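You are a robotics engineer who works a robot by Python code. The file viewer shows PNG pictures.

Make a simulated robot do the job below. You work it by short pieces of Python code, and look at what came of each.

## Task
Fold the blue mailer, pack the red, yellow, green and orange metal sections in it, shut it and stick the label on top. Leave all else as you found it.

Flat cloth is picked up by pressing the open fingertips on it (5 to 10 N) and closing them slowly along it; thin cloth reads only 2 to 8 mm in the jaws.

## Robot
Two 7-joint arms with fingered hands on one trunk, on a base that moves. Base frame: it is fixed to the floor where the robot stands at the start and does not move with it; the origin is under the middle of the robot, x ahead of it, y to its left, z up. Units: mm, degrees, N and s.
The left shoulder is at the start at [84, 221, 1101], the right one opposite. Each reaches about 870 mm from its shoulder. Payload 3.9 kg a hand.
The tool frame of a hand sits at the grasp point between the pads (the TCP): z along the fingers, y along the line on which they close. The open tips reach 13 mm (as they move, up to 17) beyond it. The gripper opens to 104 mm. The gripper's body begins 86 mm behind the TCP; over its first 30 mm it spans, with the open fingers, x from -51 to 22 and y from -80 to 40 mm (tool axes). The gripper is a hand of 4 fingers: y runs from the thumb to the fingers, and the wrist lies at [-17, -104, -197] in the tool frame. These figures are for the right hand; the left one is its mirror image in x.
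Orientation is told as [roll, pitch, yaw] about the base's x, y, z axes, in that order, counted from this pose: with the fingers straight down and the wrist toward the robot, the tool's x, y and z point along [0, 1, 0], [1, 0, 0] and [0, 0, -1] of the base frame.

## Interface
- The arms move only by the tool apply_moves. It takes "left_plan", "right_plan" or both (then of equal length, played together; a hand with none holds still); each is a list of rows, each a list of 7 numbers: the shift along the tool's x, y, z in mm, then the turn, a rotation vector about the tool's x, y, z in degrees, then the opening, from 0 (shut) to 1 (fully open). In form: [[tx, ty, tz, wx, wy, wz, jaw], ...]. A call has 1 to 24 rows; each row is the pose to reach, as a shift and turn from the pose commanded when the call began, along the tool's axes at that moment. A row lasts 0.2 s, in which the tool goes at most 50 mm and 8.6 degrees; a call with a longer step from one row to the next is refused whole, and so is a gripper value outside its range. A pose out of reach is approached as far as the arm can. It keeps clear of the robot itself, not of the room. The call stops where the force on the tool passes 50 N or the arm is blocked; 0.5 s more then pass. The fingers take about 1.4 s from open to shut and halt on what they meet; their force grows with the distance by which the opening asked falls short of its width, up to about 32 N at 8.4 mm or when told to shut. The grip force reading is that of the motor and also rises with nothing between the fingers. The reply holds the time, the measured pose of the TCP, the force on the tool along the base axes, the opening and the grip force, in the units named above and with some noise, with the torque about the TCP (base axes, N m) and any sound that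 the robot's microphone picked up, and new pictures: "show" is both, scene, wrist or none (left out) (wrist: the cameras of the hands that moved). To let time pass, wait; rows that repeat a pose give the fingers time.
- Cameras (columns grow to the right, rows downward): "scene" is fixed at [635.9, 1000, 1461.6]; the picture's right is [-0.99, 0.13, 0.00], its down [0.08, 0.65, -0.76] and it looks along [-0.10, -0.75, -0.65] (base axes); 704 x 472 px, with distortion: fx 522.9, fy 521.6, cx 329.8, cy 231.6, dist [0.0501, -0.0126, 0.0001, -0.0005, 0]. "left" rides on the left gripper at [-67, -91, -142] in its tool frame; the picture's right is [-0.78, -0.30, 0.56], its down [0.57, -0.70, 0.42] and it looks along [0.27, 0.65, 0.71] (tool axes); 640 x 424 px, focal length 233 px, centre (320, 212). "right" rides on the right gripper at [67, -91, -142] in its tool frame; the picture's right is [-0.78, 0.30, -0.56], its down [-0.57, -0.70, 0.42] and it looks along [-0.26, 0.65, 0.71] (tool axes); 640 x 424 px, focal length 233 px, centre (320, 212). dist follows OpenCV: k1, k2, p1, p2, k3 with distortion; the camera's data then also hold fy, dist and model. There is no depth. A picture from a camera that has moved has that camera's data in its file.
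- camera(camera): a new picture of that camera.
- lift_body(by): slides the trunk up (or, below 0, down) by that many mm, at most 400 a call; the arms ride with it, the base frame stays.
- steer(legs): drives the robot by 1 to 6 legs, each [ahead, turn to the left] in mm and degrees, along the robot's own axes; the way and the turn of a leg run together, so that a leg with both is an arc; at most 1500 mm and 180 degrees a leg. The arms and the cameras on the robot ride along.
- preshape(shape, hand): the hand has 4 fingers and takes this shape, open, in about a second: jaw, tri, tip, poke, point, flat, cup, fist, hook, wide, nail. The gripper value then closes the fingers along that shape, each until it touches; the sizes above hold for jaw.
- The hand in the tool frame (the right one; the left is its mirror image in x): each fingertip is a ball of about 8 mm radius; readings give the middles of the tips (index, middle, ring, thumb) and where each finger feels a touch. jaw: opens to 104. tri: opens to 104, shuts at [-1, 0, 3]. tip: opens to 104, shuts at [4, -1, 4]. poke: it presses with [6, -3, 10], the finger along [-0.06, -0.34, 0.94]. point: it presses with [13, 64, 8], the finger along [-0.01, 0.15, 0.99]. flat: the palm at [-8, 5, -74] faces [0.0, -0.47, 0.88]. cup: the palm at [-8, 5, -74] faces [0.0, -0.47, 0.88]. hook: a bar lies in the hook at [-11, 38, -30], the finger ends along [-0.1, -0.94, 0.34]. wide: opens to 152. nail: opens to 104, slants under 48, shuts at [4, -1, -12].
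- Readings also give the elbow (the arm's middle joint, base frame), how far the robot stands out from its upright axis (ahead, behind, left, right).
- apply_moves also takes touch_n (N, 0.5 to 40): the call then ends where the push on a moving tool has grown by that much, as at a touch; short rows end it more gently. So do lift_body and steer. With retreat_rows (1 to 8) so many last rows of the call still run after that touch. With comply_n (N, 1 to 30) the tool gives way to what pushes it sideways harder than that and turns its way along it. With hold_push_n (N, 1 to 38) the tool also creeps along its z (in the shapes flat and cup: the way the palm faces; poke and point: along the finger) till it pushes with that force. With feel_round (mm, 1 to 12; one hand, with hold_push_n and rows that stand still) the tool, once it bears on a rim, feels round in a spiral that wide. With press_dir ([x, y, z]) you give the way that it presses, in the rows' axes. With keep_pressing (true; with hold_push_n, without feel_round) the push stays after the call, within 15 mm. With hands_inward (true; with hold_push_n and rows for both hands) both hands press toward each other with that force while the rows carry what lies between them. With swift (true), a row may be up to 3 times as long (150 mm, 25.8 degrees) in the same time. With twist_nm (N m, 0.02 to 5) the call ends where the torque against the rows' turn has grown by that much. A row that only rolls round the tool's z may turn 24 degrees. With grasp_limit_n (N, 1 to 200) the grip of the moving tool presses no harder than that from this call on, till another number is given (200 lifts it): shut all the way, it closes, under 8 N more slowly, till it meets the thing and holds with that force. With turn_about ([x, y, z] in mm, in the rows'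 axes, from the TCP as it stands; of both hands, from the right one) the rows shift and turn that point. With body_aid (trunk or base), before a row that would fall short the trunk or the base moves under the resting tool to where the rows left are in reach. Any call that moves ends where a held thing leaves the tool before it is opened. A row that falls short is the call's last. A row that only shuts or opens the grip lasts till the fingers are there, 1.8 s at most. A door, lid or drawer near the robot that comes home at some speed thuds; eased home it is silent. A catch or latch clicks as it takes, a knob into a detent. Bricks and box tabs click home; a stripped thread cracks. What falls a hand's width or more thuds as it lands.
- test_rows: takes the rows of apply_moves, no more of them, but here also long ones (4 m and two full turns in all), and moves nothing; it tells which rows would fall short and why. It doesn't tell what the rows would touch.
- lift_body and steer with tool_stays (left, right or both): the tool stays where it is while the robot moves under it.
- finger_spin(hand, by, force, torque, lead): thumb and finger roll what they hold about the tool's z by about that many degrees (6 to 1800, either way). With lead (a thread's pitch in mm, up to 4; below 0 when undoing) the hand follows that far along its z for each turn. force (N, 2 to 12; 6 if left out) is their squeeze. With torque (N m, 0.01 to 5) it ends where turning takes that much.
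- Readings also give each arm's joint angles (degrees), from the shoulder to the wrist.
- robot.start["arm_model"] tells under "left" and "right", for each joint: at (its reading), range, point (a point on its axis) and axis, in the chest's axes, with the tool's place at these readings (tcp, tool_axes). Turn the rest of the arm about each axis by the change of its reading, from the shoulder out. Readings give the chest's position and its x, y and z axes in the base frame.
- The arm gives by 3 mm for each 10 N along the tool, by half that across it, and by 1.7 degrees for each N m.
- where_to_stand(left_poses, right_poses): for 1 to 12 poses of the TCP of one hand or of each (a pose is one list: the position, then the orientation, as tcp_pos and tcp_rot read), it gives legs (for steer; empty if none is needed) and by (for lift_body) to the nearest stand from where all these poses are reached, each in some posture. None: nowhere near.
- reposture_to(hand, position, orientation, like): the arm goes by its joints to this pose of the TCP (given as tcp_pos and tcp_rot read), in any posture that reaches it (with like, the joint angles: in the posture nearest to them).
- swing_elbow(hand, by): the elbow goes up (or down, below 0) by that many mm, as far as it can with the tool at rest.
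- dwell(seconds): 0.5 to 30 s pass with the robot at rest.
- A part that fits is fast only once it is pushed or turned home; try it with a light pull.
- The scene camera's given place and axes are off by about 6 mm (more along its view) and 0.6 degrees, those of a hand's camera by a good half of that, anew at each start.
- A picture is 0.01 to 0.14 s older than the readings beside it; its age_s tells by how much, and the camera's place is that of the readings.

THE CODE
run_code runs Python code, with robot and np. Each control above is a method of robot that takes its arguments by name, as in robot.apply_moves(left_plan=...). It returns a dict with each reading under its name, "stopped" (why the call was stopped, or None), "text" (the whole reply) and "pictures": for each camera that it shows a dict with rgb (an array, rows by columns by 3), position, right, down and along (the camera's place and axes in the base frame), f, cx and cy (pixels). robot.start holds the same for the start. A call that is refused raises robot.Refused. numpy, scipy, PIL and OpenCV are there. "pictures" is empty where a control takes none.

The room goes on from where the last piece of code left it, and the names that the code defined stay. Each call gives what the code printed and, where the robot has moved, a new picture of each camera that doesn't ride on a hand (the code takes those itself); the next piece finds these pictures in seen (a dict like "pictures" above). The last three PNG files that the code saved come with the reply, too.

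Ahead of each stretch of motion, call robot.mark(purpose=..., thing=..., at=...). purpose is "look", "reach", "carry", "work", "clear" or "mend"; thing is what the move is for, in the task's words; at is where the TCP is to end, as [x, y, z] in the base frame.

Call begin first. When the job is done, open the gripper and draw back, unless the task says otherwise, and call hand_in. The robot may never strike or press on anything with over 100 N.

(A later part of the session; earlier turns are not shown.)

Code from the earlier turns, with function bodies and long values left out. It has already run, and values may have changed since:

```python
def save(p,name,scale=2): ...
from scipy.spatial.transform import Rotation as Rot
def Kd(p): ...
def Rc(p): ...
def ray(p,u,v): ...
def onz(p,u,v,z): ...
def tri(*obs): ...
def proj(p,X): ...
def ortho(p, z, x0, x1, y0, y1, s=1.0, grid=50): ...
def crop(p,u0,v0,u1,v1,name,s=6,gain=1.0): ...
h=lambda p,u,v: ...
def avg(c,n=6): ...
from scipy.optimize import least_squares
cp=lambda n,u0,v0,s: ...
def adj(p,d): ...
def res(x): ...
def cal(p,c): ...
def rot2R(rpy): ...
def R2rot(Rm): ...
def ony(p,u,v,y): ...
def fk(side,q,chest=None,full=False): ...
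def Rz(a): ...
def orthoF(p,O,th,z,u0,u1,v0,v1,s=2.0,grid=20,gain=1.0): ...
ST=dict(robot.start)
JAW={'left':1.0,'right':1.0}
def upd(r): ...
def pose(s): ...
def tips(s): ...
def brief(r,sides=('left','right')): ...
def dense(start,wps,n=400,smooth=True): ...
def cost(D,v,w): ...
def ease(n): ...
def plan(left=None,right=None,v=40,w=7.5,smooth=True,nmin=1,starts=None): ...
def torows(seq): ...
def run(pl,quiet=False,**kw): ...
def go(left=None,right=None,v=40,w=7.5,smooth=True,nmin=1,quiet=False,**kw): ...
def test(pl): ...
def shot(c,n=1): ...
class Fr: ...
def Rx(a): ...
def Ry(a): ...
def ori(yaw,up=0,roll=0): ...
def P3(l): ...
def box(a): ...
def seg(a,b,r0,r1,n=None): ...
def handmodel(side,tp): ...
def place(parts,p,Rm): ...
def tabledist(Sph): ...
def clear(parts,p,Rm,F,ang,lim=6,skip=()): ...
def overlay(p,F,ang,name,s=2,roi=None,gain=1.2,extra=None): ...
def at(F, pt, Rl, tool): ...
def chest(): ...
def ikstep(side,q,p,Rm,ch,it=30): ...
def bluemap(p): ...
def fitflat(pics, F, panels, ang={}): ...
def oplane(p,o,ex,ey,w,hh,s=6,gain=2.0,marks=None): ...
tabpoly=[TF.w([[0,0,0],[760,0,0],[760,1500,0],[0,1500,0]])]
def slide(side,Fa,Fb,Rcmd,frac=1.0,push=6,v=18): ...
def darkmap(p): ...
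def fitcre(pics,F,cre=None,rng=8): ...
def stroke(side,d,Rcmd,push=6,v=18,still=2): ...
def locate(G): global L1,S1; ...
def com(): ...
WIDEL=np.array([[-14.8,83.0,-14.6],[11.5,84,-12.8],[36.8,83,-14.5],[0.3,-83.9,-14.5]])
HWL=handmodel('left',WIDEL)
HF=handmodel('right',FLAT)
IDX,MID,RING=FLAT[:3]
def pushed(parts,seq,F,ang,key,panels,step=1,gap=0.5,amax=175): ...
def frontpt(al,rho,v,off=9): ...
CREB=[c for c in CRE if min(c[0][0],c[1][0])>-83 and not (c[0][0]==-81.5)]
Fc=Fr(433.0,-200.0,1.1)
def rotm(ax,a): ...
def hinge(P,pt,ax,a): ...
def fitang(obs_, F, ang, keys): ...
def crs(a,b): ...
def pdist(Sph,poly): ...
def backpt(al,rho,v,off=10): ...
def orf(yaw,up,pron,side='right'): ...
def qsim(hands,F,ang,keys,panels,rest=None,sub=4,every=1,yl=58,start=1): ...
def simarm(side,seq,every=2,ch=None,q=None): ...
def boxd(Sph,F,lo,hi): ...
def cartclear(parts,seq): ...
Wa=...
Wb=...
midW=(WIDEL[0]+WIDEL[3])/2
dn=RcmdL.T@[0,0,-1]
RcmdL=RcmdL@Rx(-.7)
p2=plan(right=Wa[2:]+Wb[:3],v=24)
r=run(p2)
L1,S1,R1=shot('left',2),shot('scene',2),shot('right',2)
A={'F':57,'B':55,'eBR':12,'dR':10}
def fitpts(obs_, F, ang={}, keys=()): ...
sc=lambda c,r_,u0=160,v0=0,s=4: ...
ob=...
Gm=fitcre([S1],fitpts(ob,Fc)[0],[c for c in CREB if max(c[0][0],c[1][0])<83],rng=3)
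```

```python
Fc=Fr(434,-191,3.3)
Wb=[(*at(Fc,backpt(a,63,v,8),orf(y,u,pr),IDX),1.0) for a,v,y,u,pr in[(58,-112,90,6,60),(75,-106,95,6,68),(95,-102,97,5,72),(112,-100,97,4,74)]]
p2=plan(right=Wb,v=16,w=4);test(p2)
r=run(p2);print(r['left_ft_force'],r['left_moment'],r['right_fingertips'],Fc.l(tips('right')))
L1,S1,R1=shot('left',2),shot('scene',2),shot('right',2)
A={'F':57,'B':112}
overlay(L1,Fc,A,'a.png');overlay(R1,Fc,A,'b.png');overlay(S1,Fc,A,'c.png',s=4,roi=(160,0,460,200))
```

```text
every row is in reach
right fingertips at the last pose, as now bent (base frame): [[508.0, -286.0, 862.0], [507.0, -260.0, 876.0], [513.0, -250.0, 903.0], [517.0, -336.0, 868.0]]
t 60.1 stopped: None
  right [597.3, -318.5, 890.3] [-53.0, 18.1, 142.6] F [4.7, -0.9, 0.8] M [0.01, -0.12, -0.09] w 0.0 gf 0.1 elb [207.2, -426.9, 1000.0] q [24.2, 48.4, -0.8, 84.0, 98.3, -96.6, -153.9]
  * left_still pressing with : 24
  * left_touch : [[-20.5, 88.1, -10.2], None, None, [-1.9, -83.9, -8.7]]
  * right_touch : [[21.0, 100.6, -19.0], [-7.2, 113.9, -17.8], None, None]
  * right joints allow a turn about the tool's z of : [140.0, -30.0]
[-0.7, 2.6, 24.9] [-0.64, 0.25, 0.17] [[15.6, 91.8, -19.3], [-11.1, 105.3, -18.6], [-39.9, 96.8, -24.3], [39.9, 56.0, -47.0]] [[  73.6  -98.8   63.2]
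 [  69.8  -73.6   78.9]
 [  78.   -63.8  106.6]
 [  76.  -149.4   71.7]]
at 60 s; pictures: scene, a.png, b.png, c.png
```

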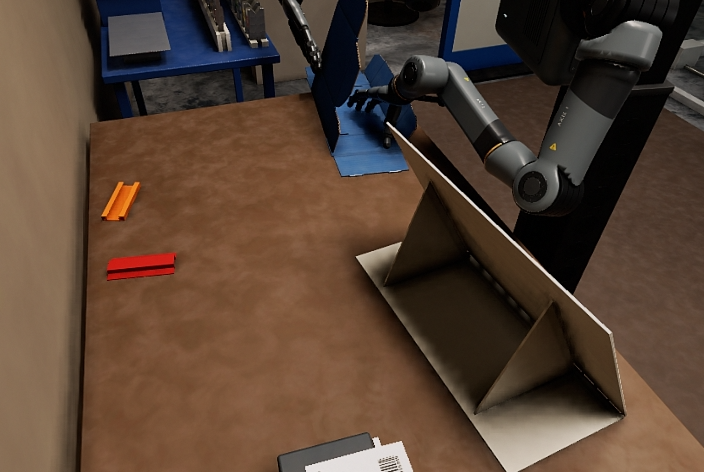

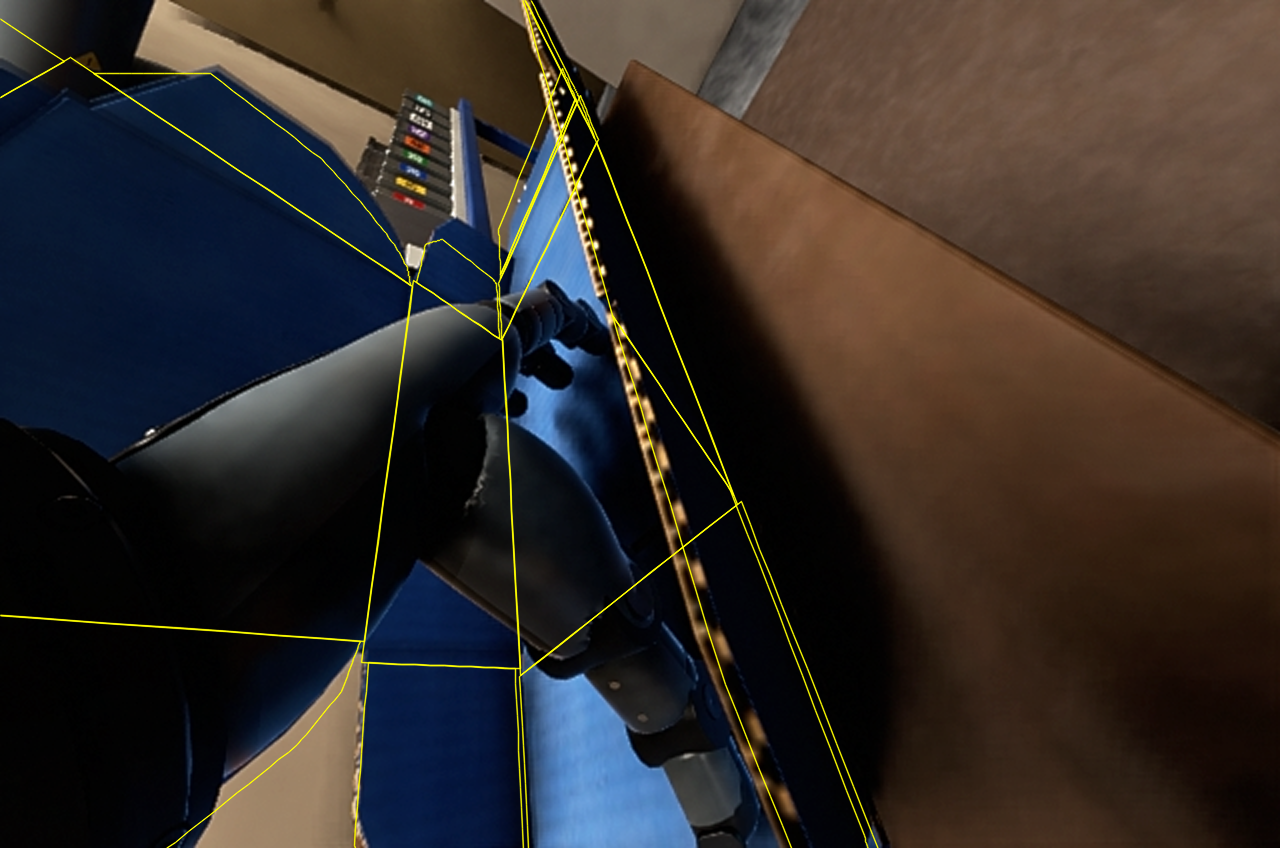

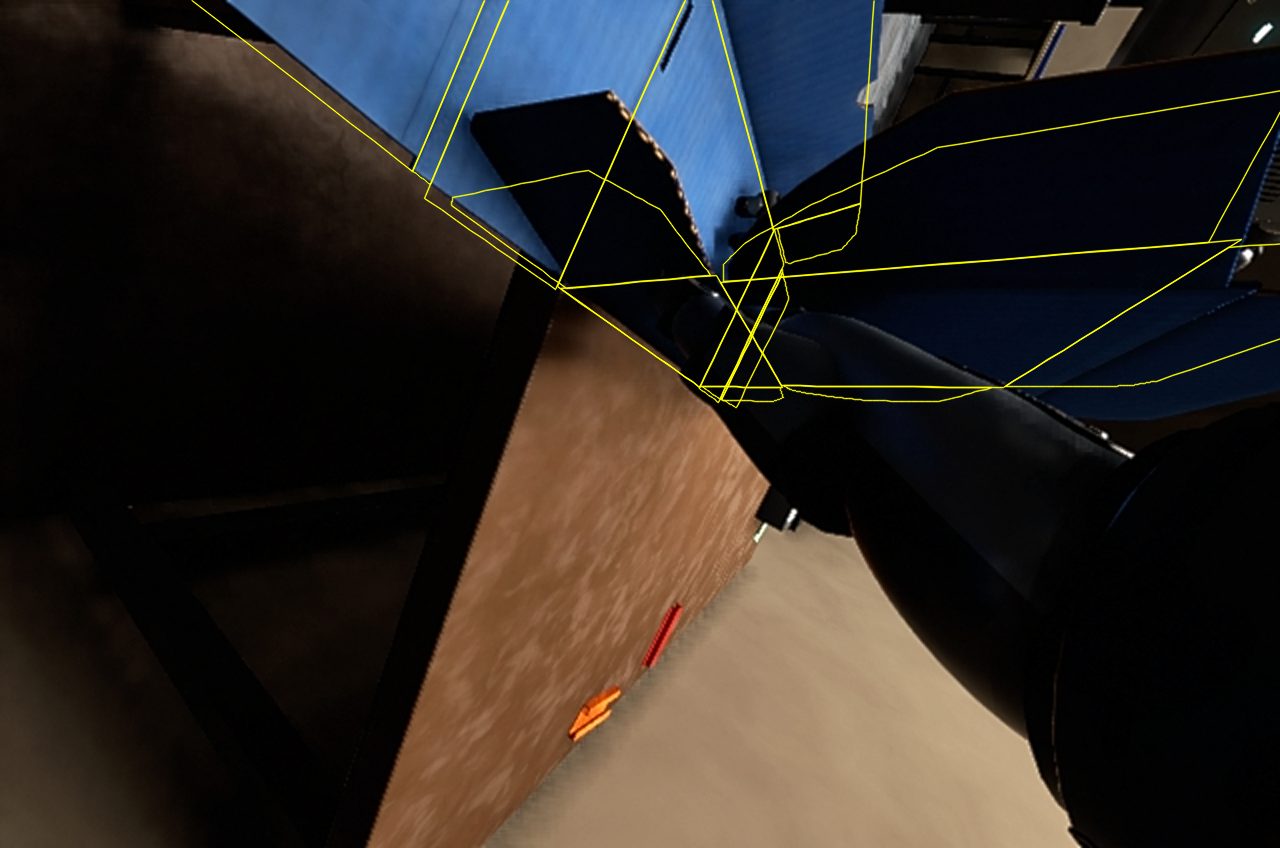

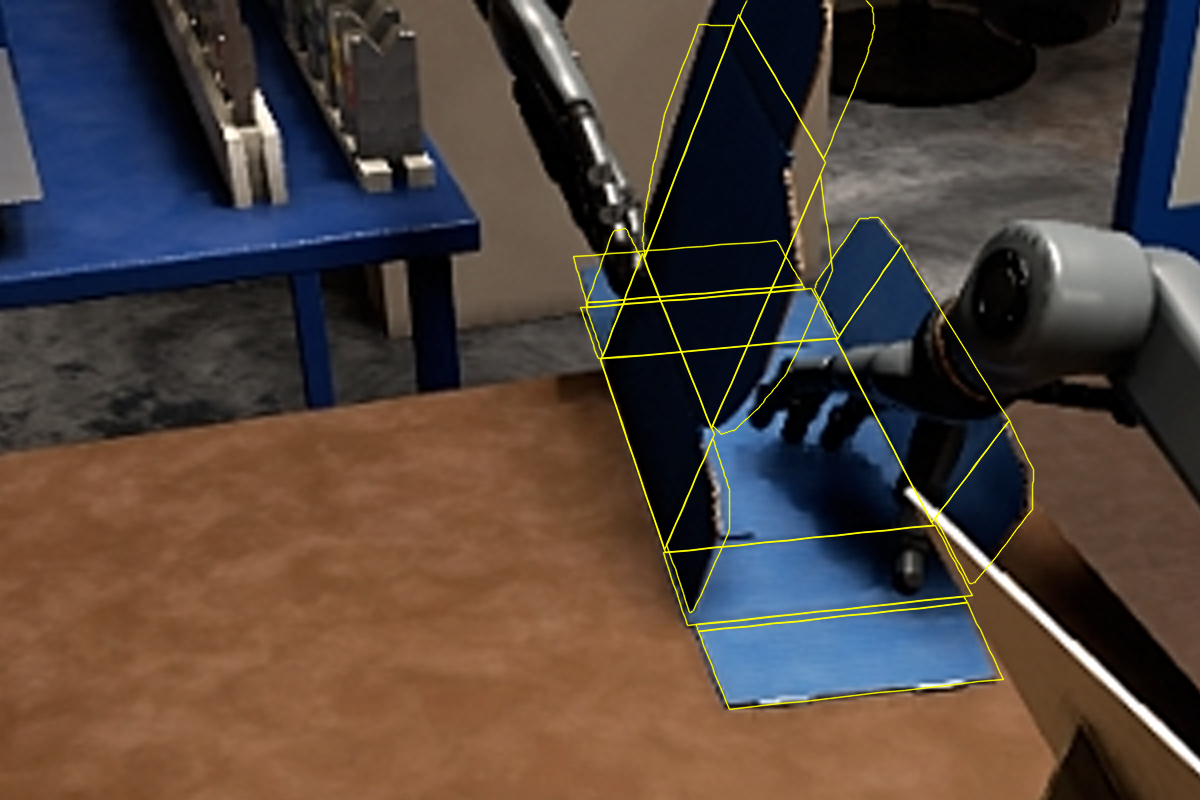

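```python
Wb=[(*at(Fc,backpt(a,63,v,8),orf(y,u,pr),IDX),1.0) for a,v,y,u,pr in[(128,-98,96,2,68),(140,-96,94,0,60),(151,-95,92,0,52)]]
p2=plan(right=Wb,v=12,w=4);test(p2)
a,rest=qsim([(HF,p2['right']),(HWL,[pose('left')])],Fc,{'F':57,'B':108},['B','lid','dR','dL'],['B','lid','eBR','dR','dL','T','eBL'],rest={'B':50,'lid':0,'dR':0,'dL':0},sub=4)
r=run(p2);print(r['left_ft_force'],r['left_moment'],r['right_fingertips'],Fc.l(tips('right')))
L1,S1,R1=shot('left',2),shot('scene',2),shot('right',2)
A={'F':57,'B':147,'lid':-25,'eBR':20,'oR':-15}
overlay(L1,Fc,A,'a.png');overlay(R1,Fc,A,'b.png',gain=1.8);overlay(S1,Fc,A,'c.png',s=4,roi=(160,0,460,200))
```

```text
every row is in reach
right fingertips at the last pose, as now bent (base frame): [[473.0, -285.0, 833.0], [479.0, -260.0, 849.0], [500.0, -250.0, 867.0], [467.0, -334.0, 846.0]]
1 B=114 lid=0 dR=0 dL=0 | 0index-B | tab 56
2 B=120 lid=0 dR=0 dL=0 | 0index-B | tab 53
3 B=128 lid=0 dR=0 dL=0 | 0index-B | tab 48
4 B=134 lid=-5 dR=0 dL=-3 | 0index-B 1wrist-dL | tab 45
5 B=138 lid=-12 dR=0 dL=-2 | 0index-B 1wrist-dL | tab 42
6 B=142 lid=-15 dR=0 dL=-10 | 0index-B 1wrist-dL | tab 39
7 B=146 lid=-23 dR=0 dL=-5 | 0index-B 1palm-lid 1wrist-dL | tab 36
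8 B=150 lid=-30 dR=0 dL=0 | 0index-B 1palm-lid 1wrist-dL | tab 33
9 B=151 lid=-33 dR=0 dL=0 | 0index-B 1palm-lid 1ring-lid 1wrist-dL | tab 31
t 62.7 stopped: None
  right [549.7, -343.1, 851.3] [-36.3, 8.9, 128.0] F [10.6, -3.8, 14.7] M [0.71, 1.13, -0.12] w 0.0 gf 0.0 elb [167.4, -442.4, 995.7] q [15.6, 52.1, -1.4, 92.8, 95.3, -92.2, -128.3]
  * left_still pressing with : 24
  * left_touch : [[-19.5, 88.7, -10.0], None, None, [-2.2, -85.1, -8.3]]
  * right_touch : [[21.7, 103.9, -23.8], None, None, [48.1, 60.3, -40.7]]
  * right joints allow a turn about the tool's z of : [160.0, -180.0]
[-0.3, 1.8, 22.8] [-0.84, 0.13, 0.02] [[15.7, 94.6, -22.7], [-10.8, 104.5, -19.3], [-39.9, 96.8, -24.3], [39.4, 55.9, -47.1]] [[  31.3  -95.4   47.8]
 [  43.8  -72.4   59. ]
 [  63.1  -64.3   81.2]
 [  25.  -145.2   59.3]]
at 63 s; pictures: scene, a.png, b.png, c.png
```

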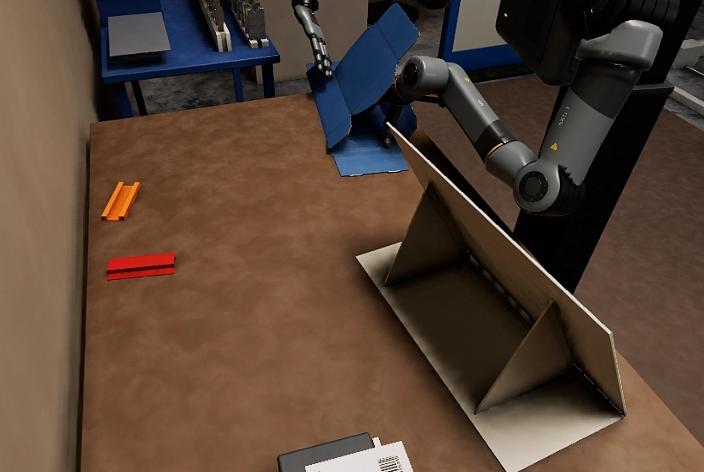

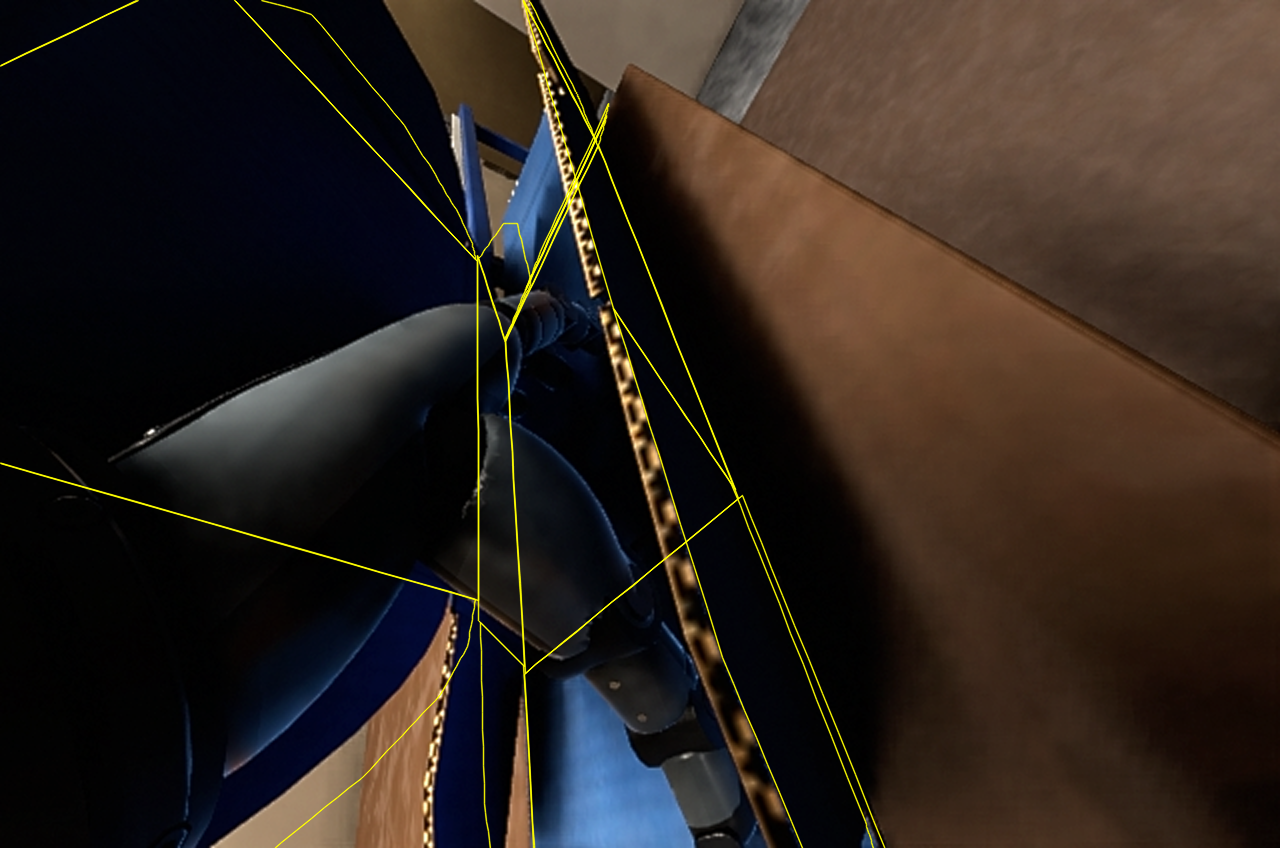

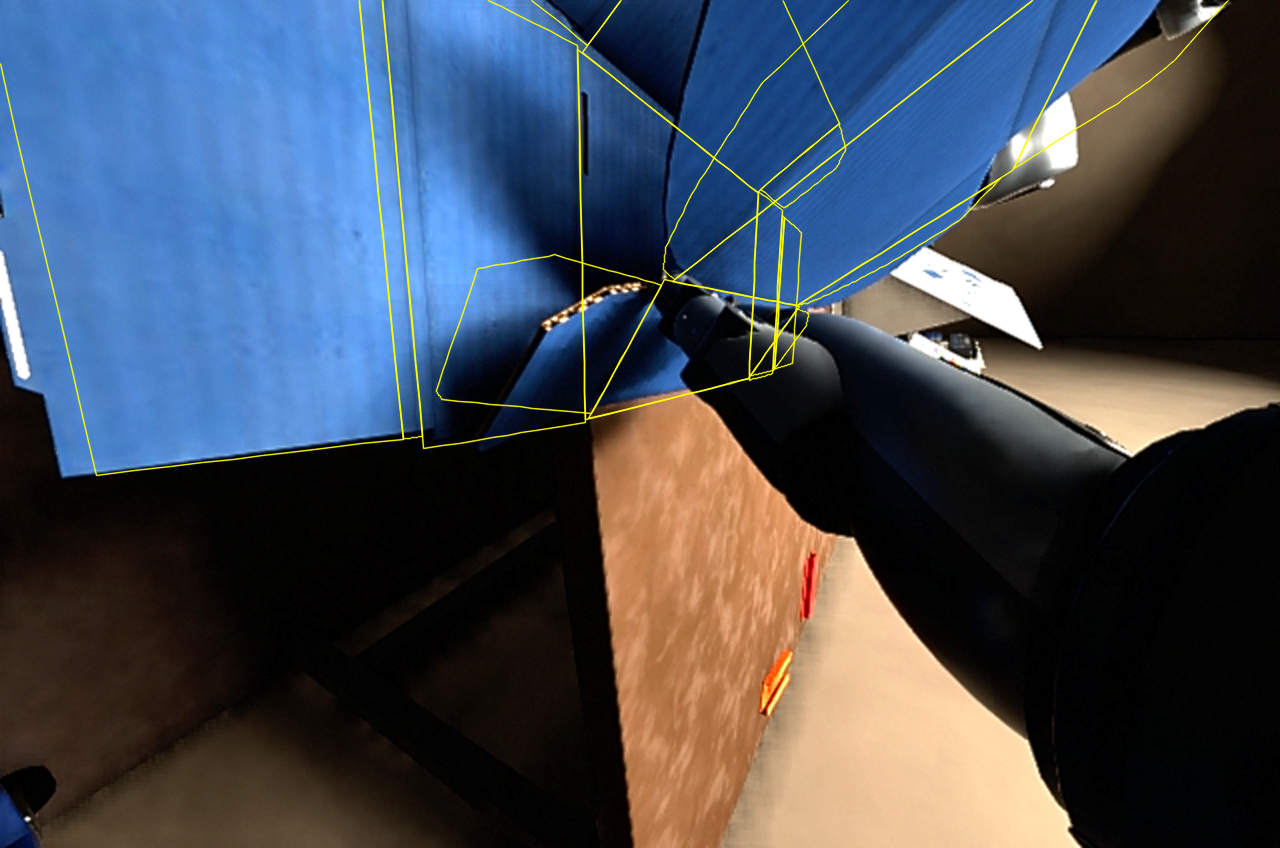

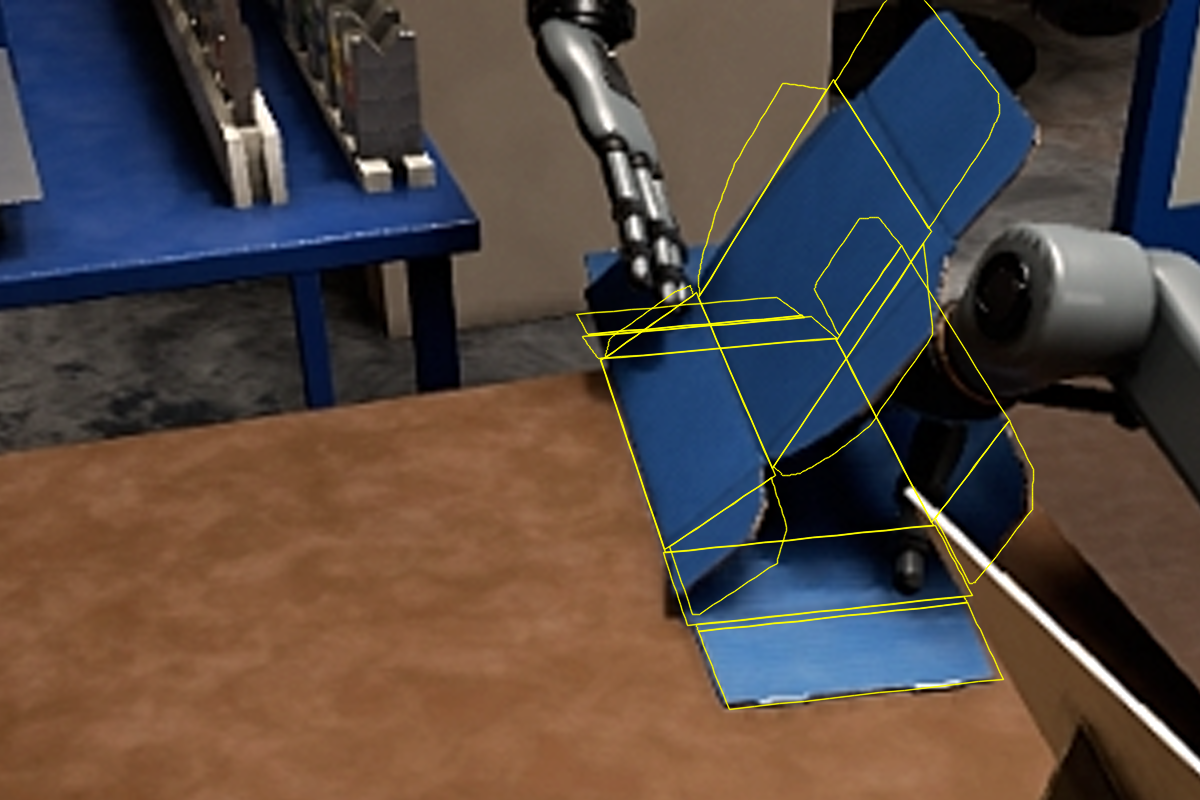

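```python
cmdR=Wb[-1]
w1=(*at(Fc,backpt(141,63,-96,8),orf(93,0,58),IDX),1.0)
r=run(plan(right=[w1],v=6,w=3,starts={'right':cmdR}));cmdR=w1
for i in range(2):
    r=upd(robot.dwell(seconds=2));print(r['right_mean force'],r['right_moment'],r['left_mean force'],r.get('right_touch'),Fc.l(tips('right'))[0])
```

```text
t 64.2 stopped: None
  right [561.2, -335.1, 860.6] [-40.0, 12.8, 132.1] F [3.7, -0.5, 5.4] M [0.29, 0.46, -0.06] w 96.2 gf 0.1 elb [172.2, -447.2, 994.9] q [16.7, 51.7, -1.7, 93.1, 94.8, -92.0, -134.2]
  * left_still pressing with : 24
  * left_touch : [[-20.2, 89.5, -10.0], None, None, [-2.4, -84.7, -8.3]]
  * right_touch : [[21.3, 106.3, -27.5], None, None, None]
  * right joints allow a turn about the tool's z of : [170.0, -330.0]
[2.15, -0.63, 5.34] [0.24, 0.37, -0.07] [-0.23, 2.65, 24.18] [[22.1, 103.2, -21.8], None, None, None] [ 39.4 -96.4  49. ]
[2.6, 0.04, 4.22] [0.21, 0.3, -0.15] [-0.66, 2.45, 24.42] [[21.7, 103.2, -21.9], None, None, None] [ 39.3 -93.7  48.2]
at 68 s; pictures: scene
```

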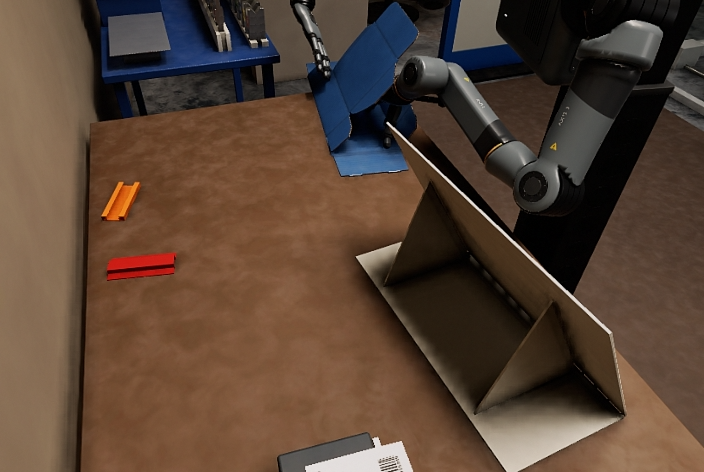

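```python
Wb=[(*at(Fc,backpt(a,62,v,9),orf(y,u,pr),IDX),1.0) for a,v,y,u,pr in[(120,-100,95,2,64),(95,-108,95,2,64),(72,-120,95,2,60),(56,-135,95,0,55)]]
p2=plan(right=Wb,v=18,w=4,starts={'right':cmdR});test(p2);print(cartclear(HF,p2['right']))
robot.mark(purpose='clear',thing='blue mailer',at=Wb[-1][0].round().tolist())
r=run(p2);print(r['left_ft_force'],r['left_moment'],r['right_fingertips'],Fc.l(tips('right')))
L1,S1,R1=shot('left',2),shot('scene',2),shot('right',2)
A={'F':57,'B':65}
overlay(L1,Fc,A,'a.png');overlay(R1,Fc,A,'b.png',gain=1.8);overlay(S1,Fc,A,'c.png',s=4,roi=(160,0,460,200))
```

```text
every row is in reach
right fingertips at the last pose, as now bent (base frame): [[566.0, -318.0, 844.0], [575.0, -292.0, 854.0], [591.0, -282.0, 877.0], [566.0, -369.0, 854.0]]
[110.  45.]
t 71.1 stopped: None
  right [649.2, -369.8, 855.2] [-38.4, 12.1, 132.9] F [0.3, -0.2, 0.3] M [0.0, 0.01, -0.02] w 96.2 gf 0.1 elb [274.9, -402.4, 1037.8] q [41.9, 46.1, -11.4, 57.0, 89.4, -96.9, -147.6]
  * left_still pressing with : 24
  * left_touch : [[-19.6, 88.6, -9.8], None, None, [-2.9, -85.3, -8.3]]
  * right joints allow a turn about the tool's z of : [350.0, -40.0]
[-1.2, 2.8, 24.4] [-0.87, 0.27, -0.1] [[16.8, 96.1, -24.1], [-10.8, 104.5, -19.3], [-39.9, 96.8, -24.3], [40.8, 56.2, -46.5]] [[ 121.8 -135.1   45.5]
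 [ 133.8 -110.9   56.8]
 [ 150.8 -100.6   80. ]
 [ 121.1 -185.6   56.5]]
at 71 s; pictures: scene, a.png, b.png, c.png
```

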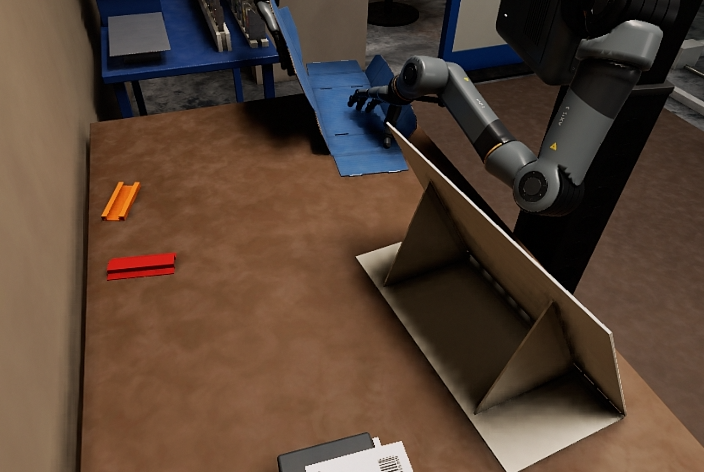

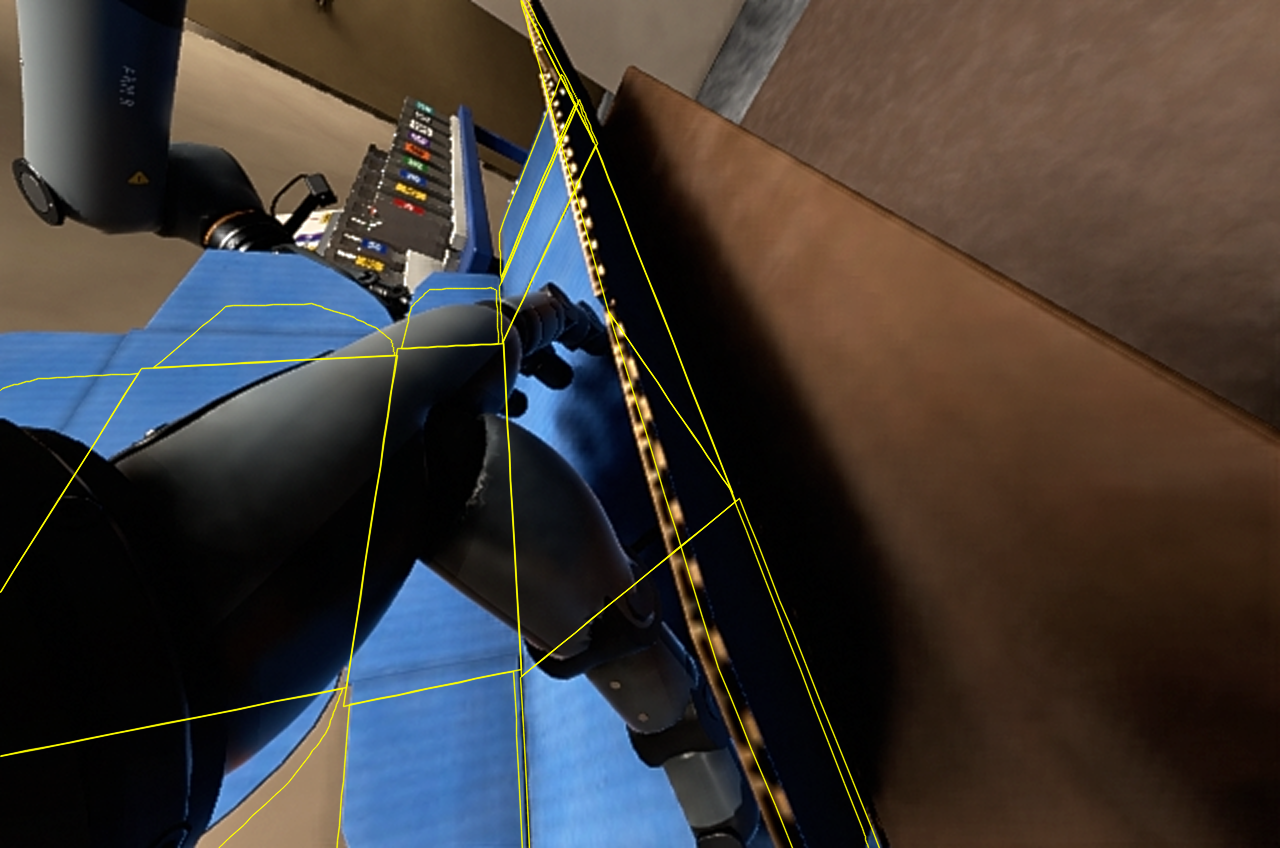

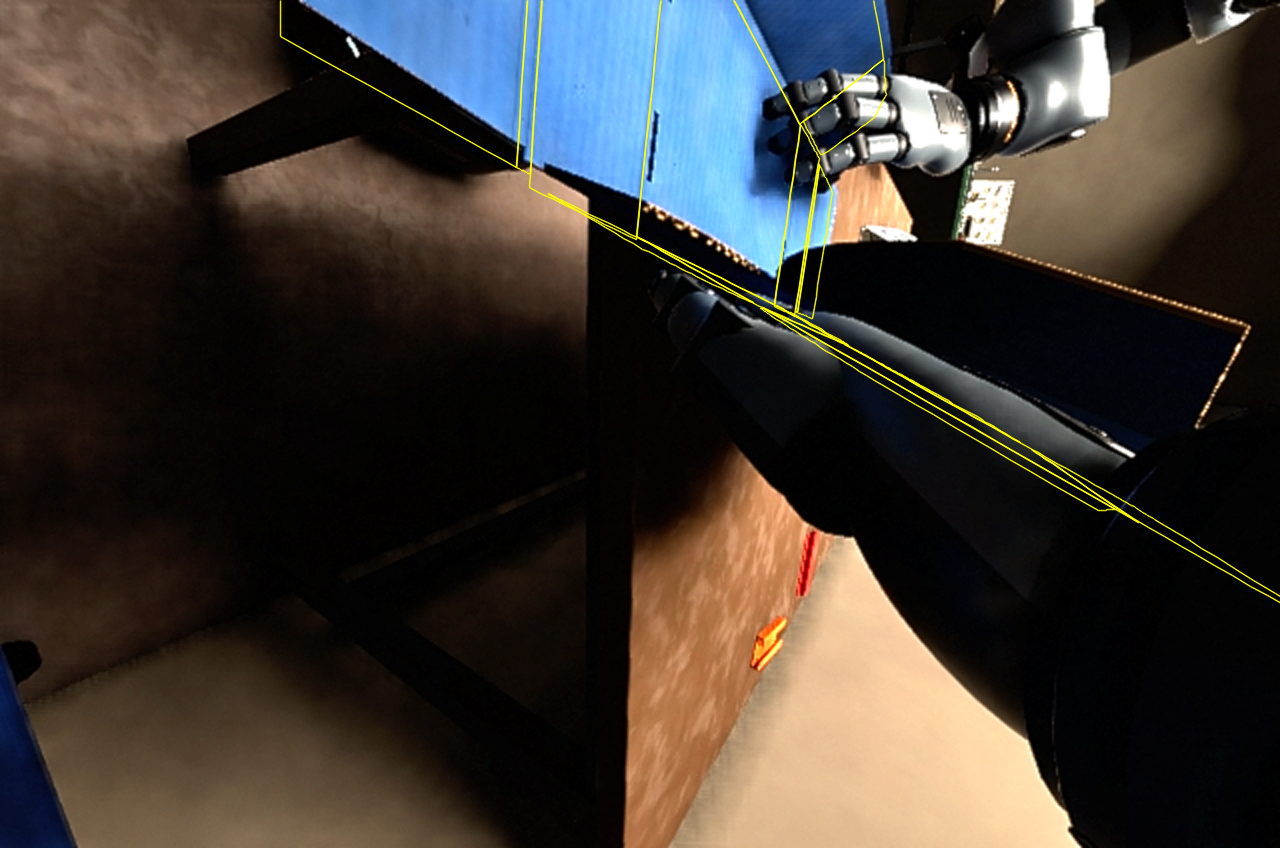

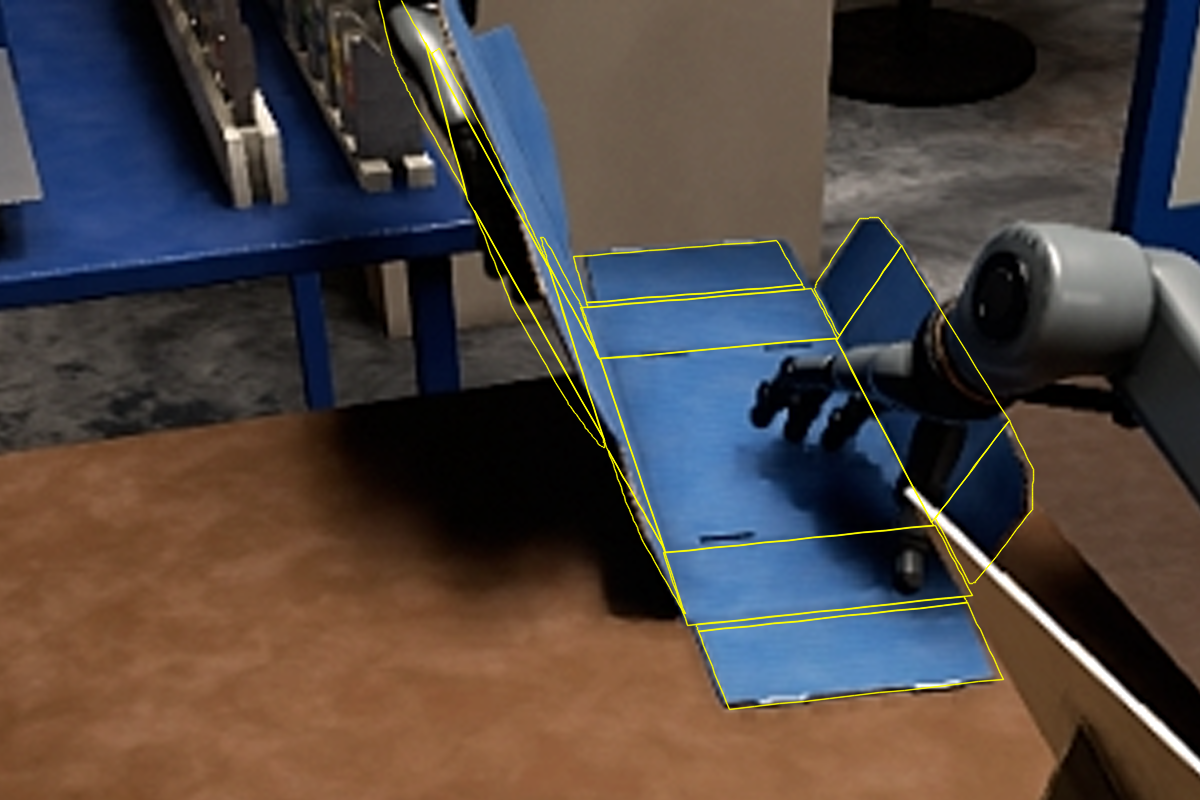

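```python
hp=lambda u,v:((u-.5)/2,(v-.5)/2)
ob=[(S1,m,*sc(c,r_)) for m,c,r_ in[((27,-117.7,0),688,353),((-27,-117.7,0),765,348),((-60,-117.7,0),810,345),((60,117.7,0),700,540),((27,117.7,0),753,535),((76,285.5,0),724,707),((-76,285.5,0),993,679)]]
ob+=[(R1,(27,-117.7,0),*hp(656,112)),(R1,(60,-117.7,0),*hp(651,181)),(R1,(83,-202.5,0),*hp(544,167))]
ob+=[(L1,('dR',5),*hp(205,252)),(L1,('dR',4),*hp(318,252)),(L1,('lid',1),*hp(130,330)),(L1,('eBL',5),*hp(347,695)),(L1,('eBR',3),*hp(437,273))]
Gm,A,rs=fitpts(ob,Fc,{'B':68,'lid':0,'dR':20,'eBR':15},['B','lid','dR','eBR']);print(Gm,A,rs)
overlay(L1,Gm,dict(A,F=57),'a.png')
def cmdpose(s):
    p,Rm=pose(s);F=np.array(ST.get(s+'_mean force') if False else ST[s+'_ft_force']);M=np.array(ST[s+'_moment'])
    if np.linalg.norm(F)<1.5: return p,Rm,JAW[s]
    Ft=Rm.T@F;return p-Rm@(Ft*[.25,.25,.55]),Rot.from_rotvec(-np.radians(1.7)*M).as_matrix()@Rm,JAW[s]
```

```text
Fr(429.8,-191.3,1.61,797.8) {'B': np.float64(67.5), 'lid': np.float64(3.7), 'dR': np.float64(15.8), 'eBR': np.float64(1.1)} [ 1.1  0.5  1.5  0.3  2.1  0.2 -0.   0.3  0.4  0.4 -0.9  0.2  1.   0.8 -0.4  2.  -1.8  0.4 -8.9 -4.9 -1.1  0.2 -9.2  4.  -3.7  0.5  0.7 -0.4 -2.7  0.2]
at 71 s; pictures: a.png
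```

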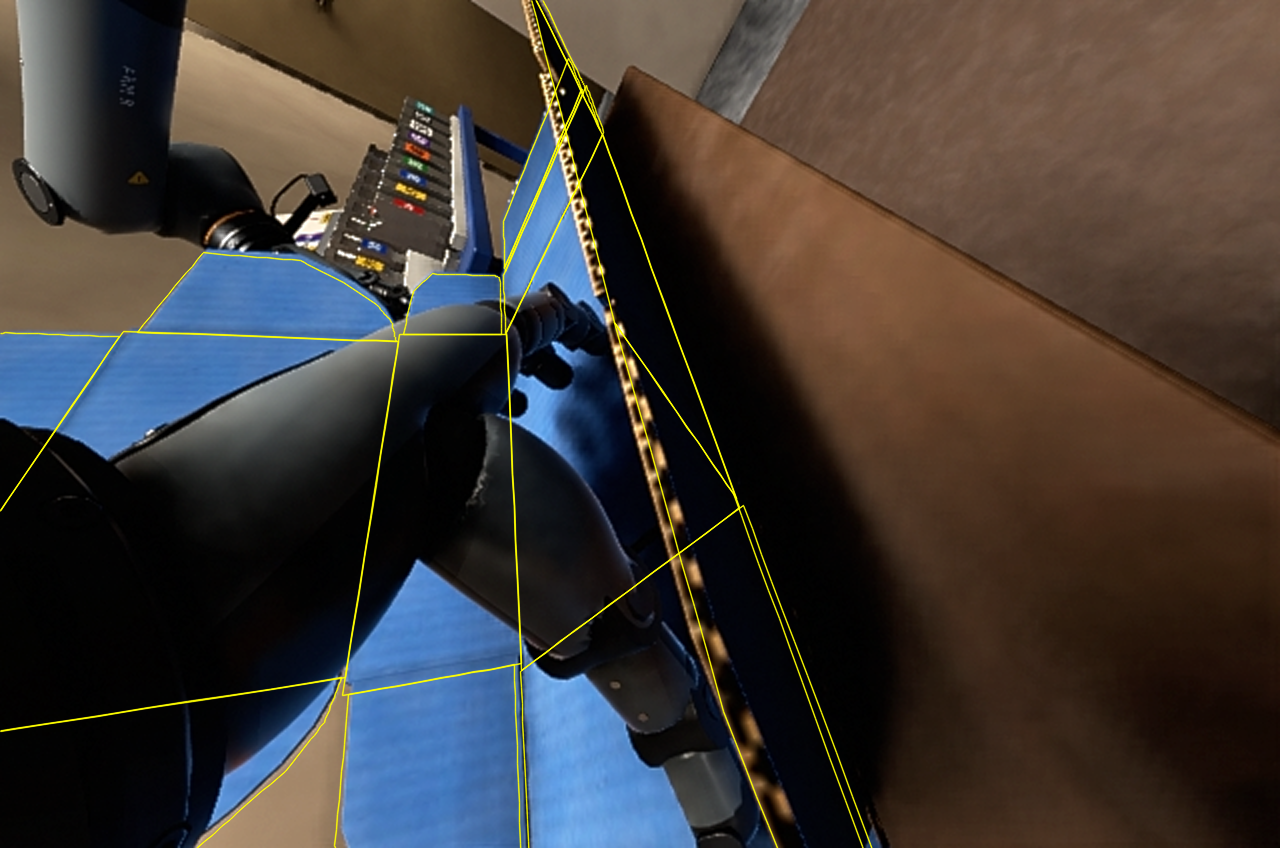

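```python
Fc=Gm;A=dict(A,F=57)
hold3=(*at(Fc,[8,112,6.5],ori(-88,0.2,7),midW),1.0)
print(Fc.l(WIDEL@hold3[1].T+hold3[0]),clear(HWL,*hold3[:2],Fc,dict(A,F=140),8,skip=('base','oL','sL','iL')))
Wr=[(*at(Fc,q,orf(y,u,pr),RING),1.0) for q,y,u,pr in[([140,-200,85],86,0,40),([70,-235,80],74,0,20),([-70,-240,75],64,0,5),([-140,-215,65],58,0,0),([-146,-140,48],56,0,0),([-136,-95,40],55,0,0)]]
cl=cmdpose('left')
pl=plan(left=[(pose('left')[0]+[0,0,16],cl[1],1),(hold3[0]+[0,0,16],hold3[1],1),(hold3[0]+[0,0,7],hold3[1],1)],right=Wr,starts={'left':cl});test(pl)
for p_,Rm_,_ in pl['right']: 
    c=clear(HF,p_,Rm_,Fc,A,6)
    if c:print(Fc.l(p_+Rm_@RING),c)
print(cartclear(HF,pl['right']))
```

```text
[[  3.4  28.3   5.9]
 [ 29.8  28.3   7.3]
 [ 54.6  30.1  12.1]
 [ 12.6 195.7   7.1]] index-table:-0 middle-table:1 ring-table:6 thumb-table:0
every row is in reach
left fingertips at the last pose, as now bent (base frame): [[431.0, -160.0, 807.0], [457.0, -159.0, 809.0], [482.0, -157.0, 815.0], [434.0, 8.0, 812.0]]
right fingertips at the last pose, as now bent (base frame): [[250.0, -257.0, 838.0], [278.0, -265.0, 833.0], [297.0, -287.0, 838.0], [208.0, -277.0, 861.0]]
[ 158.8 -132.1   82.1] index-eBR:6
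[ 154.5 -163.5   83.8] index-eBR:3
[101.  25.]
at 71 s; pictures: scene
```

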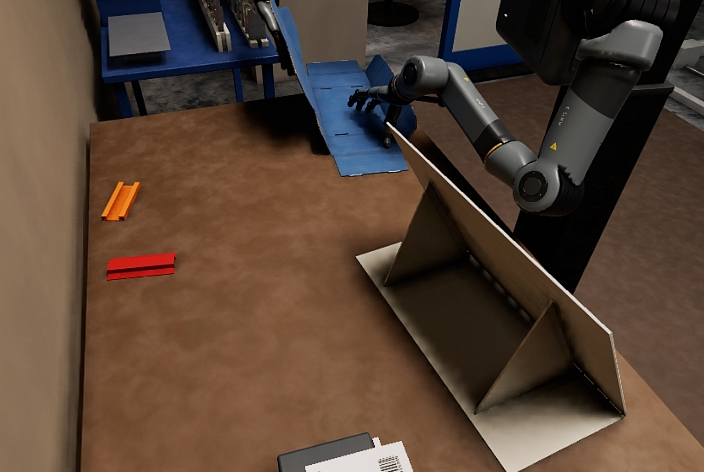

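```python
robot.mark(purpose='reach',thing='blue mailer',at=Wr[-1][0].round().tolist())
r=run(pl);print(Fc.l(tips('left')))
def press(side,N,ks=(3,6,8,8,8),tilt=0):
    Rm=pose(side)[1];dn=Rm.T@[0,0,-1]
    r=upd(robot.apply_moves(**{side+'_plan':[[*(dn*k),tilt,0,0,JAW[side]] for k in ks]},hold_push_n=N,keep_pressing=True,press_dir=dn.tolist()));brief(r,[side]);return r
robot.mark(purpose='work',thing='blue mailer',at=hold3[0].round().tolist())
press('left',24,tilt=.8)
L1,S1,R1=shot('left',2),shot('scene',2),shot('right',2)
CREC=[c for c in CREB if max(c[0][0],c[1][0])<83]
print(fitcre([L1],Fc,CREC,rng=4.5),Fc.l(tips('left')))
overlay(L1,Fc,A,'a.png');overlay(R1,Fc,A,'b.png',gain=1.5)
```

```text
t 76.8 stopped: None
  left [440.7, -76.1, 796.1] [6.5, 0.4, -86.3] F [0.2, 0.4, -0.8] M [-0.01, 0.0, -0.02] w 151.2 gf 0.1 elb [227.1, 309.9, 924.6] q [27.3, 24.1, -51.9, 113.3, 44.3, -69.8, -21.1]
  right [210.7, -349.1, 812.0] [0.2, 0.2, 56.7] F [-0.1, -0.2, 0.7] M [-0.02, 0.0, 0.02] w 96.2 gf 0.1 elb [7.5, -454.3, 1318.7] q [42.4, 135.3, -95.4, 143.9, 156.1, -21.6, -103.9]
  * left joints allow a turn about the tool's z of : [190.0, -90.0]
  * right joints allow a turn about the tool's z of : [0.0, -110.0]
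[[  0.7  31.5  10.2]
 [ 26.   30.8  11.2]
 [ 52.   31.8  17.6]
 [  8.8 198.5  13.5]]
t 78.2 stopped: None
  left [442.8, -76.0, 787.8] [7.3, -0.2, -86.2] F [-1.5, 5.8, 23.9] M [-0.56, 0.04, -0.02] w 152.2 gf 0.0 elb [225.4, 307.5, 921.9] q [26.7, 24.0, -52.4, 112.2, 43.5, -67.7, -22.0]
  * left_mean force : [-1.76, 5.72, 24.11]
  * left_still pressing with : 24
  * left_touch : [[-15.7, 83.9, -9.8], [6.9, 90.1, -6.9], None, [-1.3, -83.6, -8.5]]
  * right_mean force : [0.01, 0.22, -0.11]
  * left joints allow a turn about the tool's z of : [190.0, -90.0]
Fr(436.2,-196.7,2.08,797.8) [[  3.4  31.6   3.6]
 [ 28.5  30.4   6.4]
 [ 53.9  32.1  10.6]
 [ 10.6 198.7   4.3]]
at 78 s; pictures: scene, a.png, b.png
```

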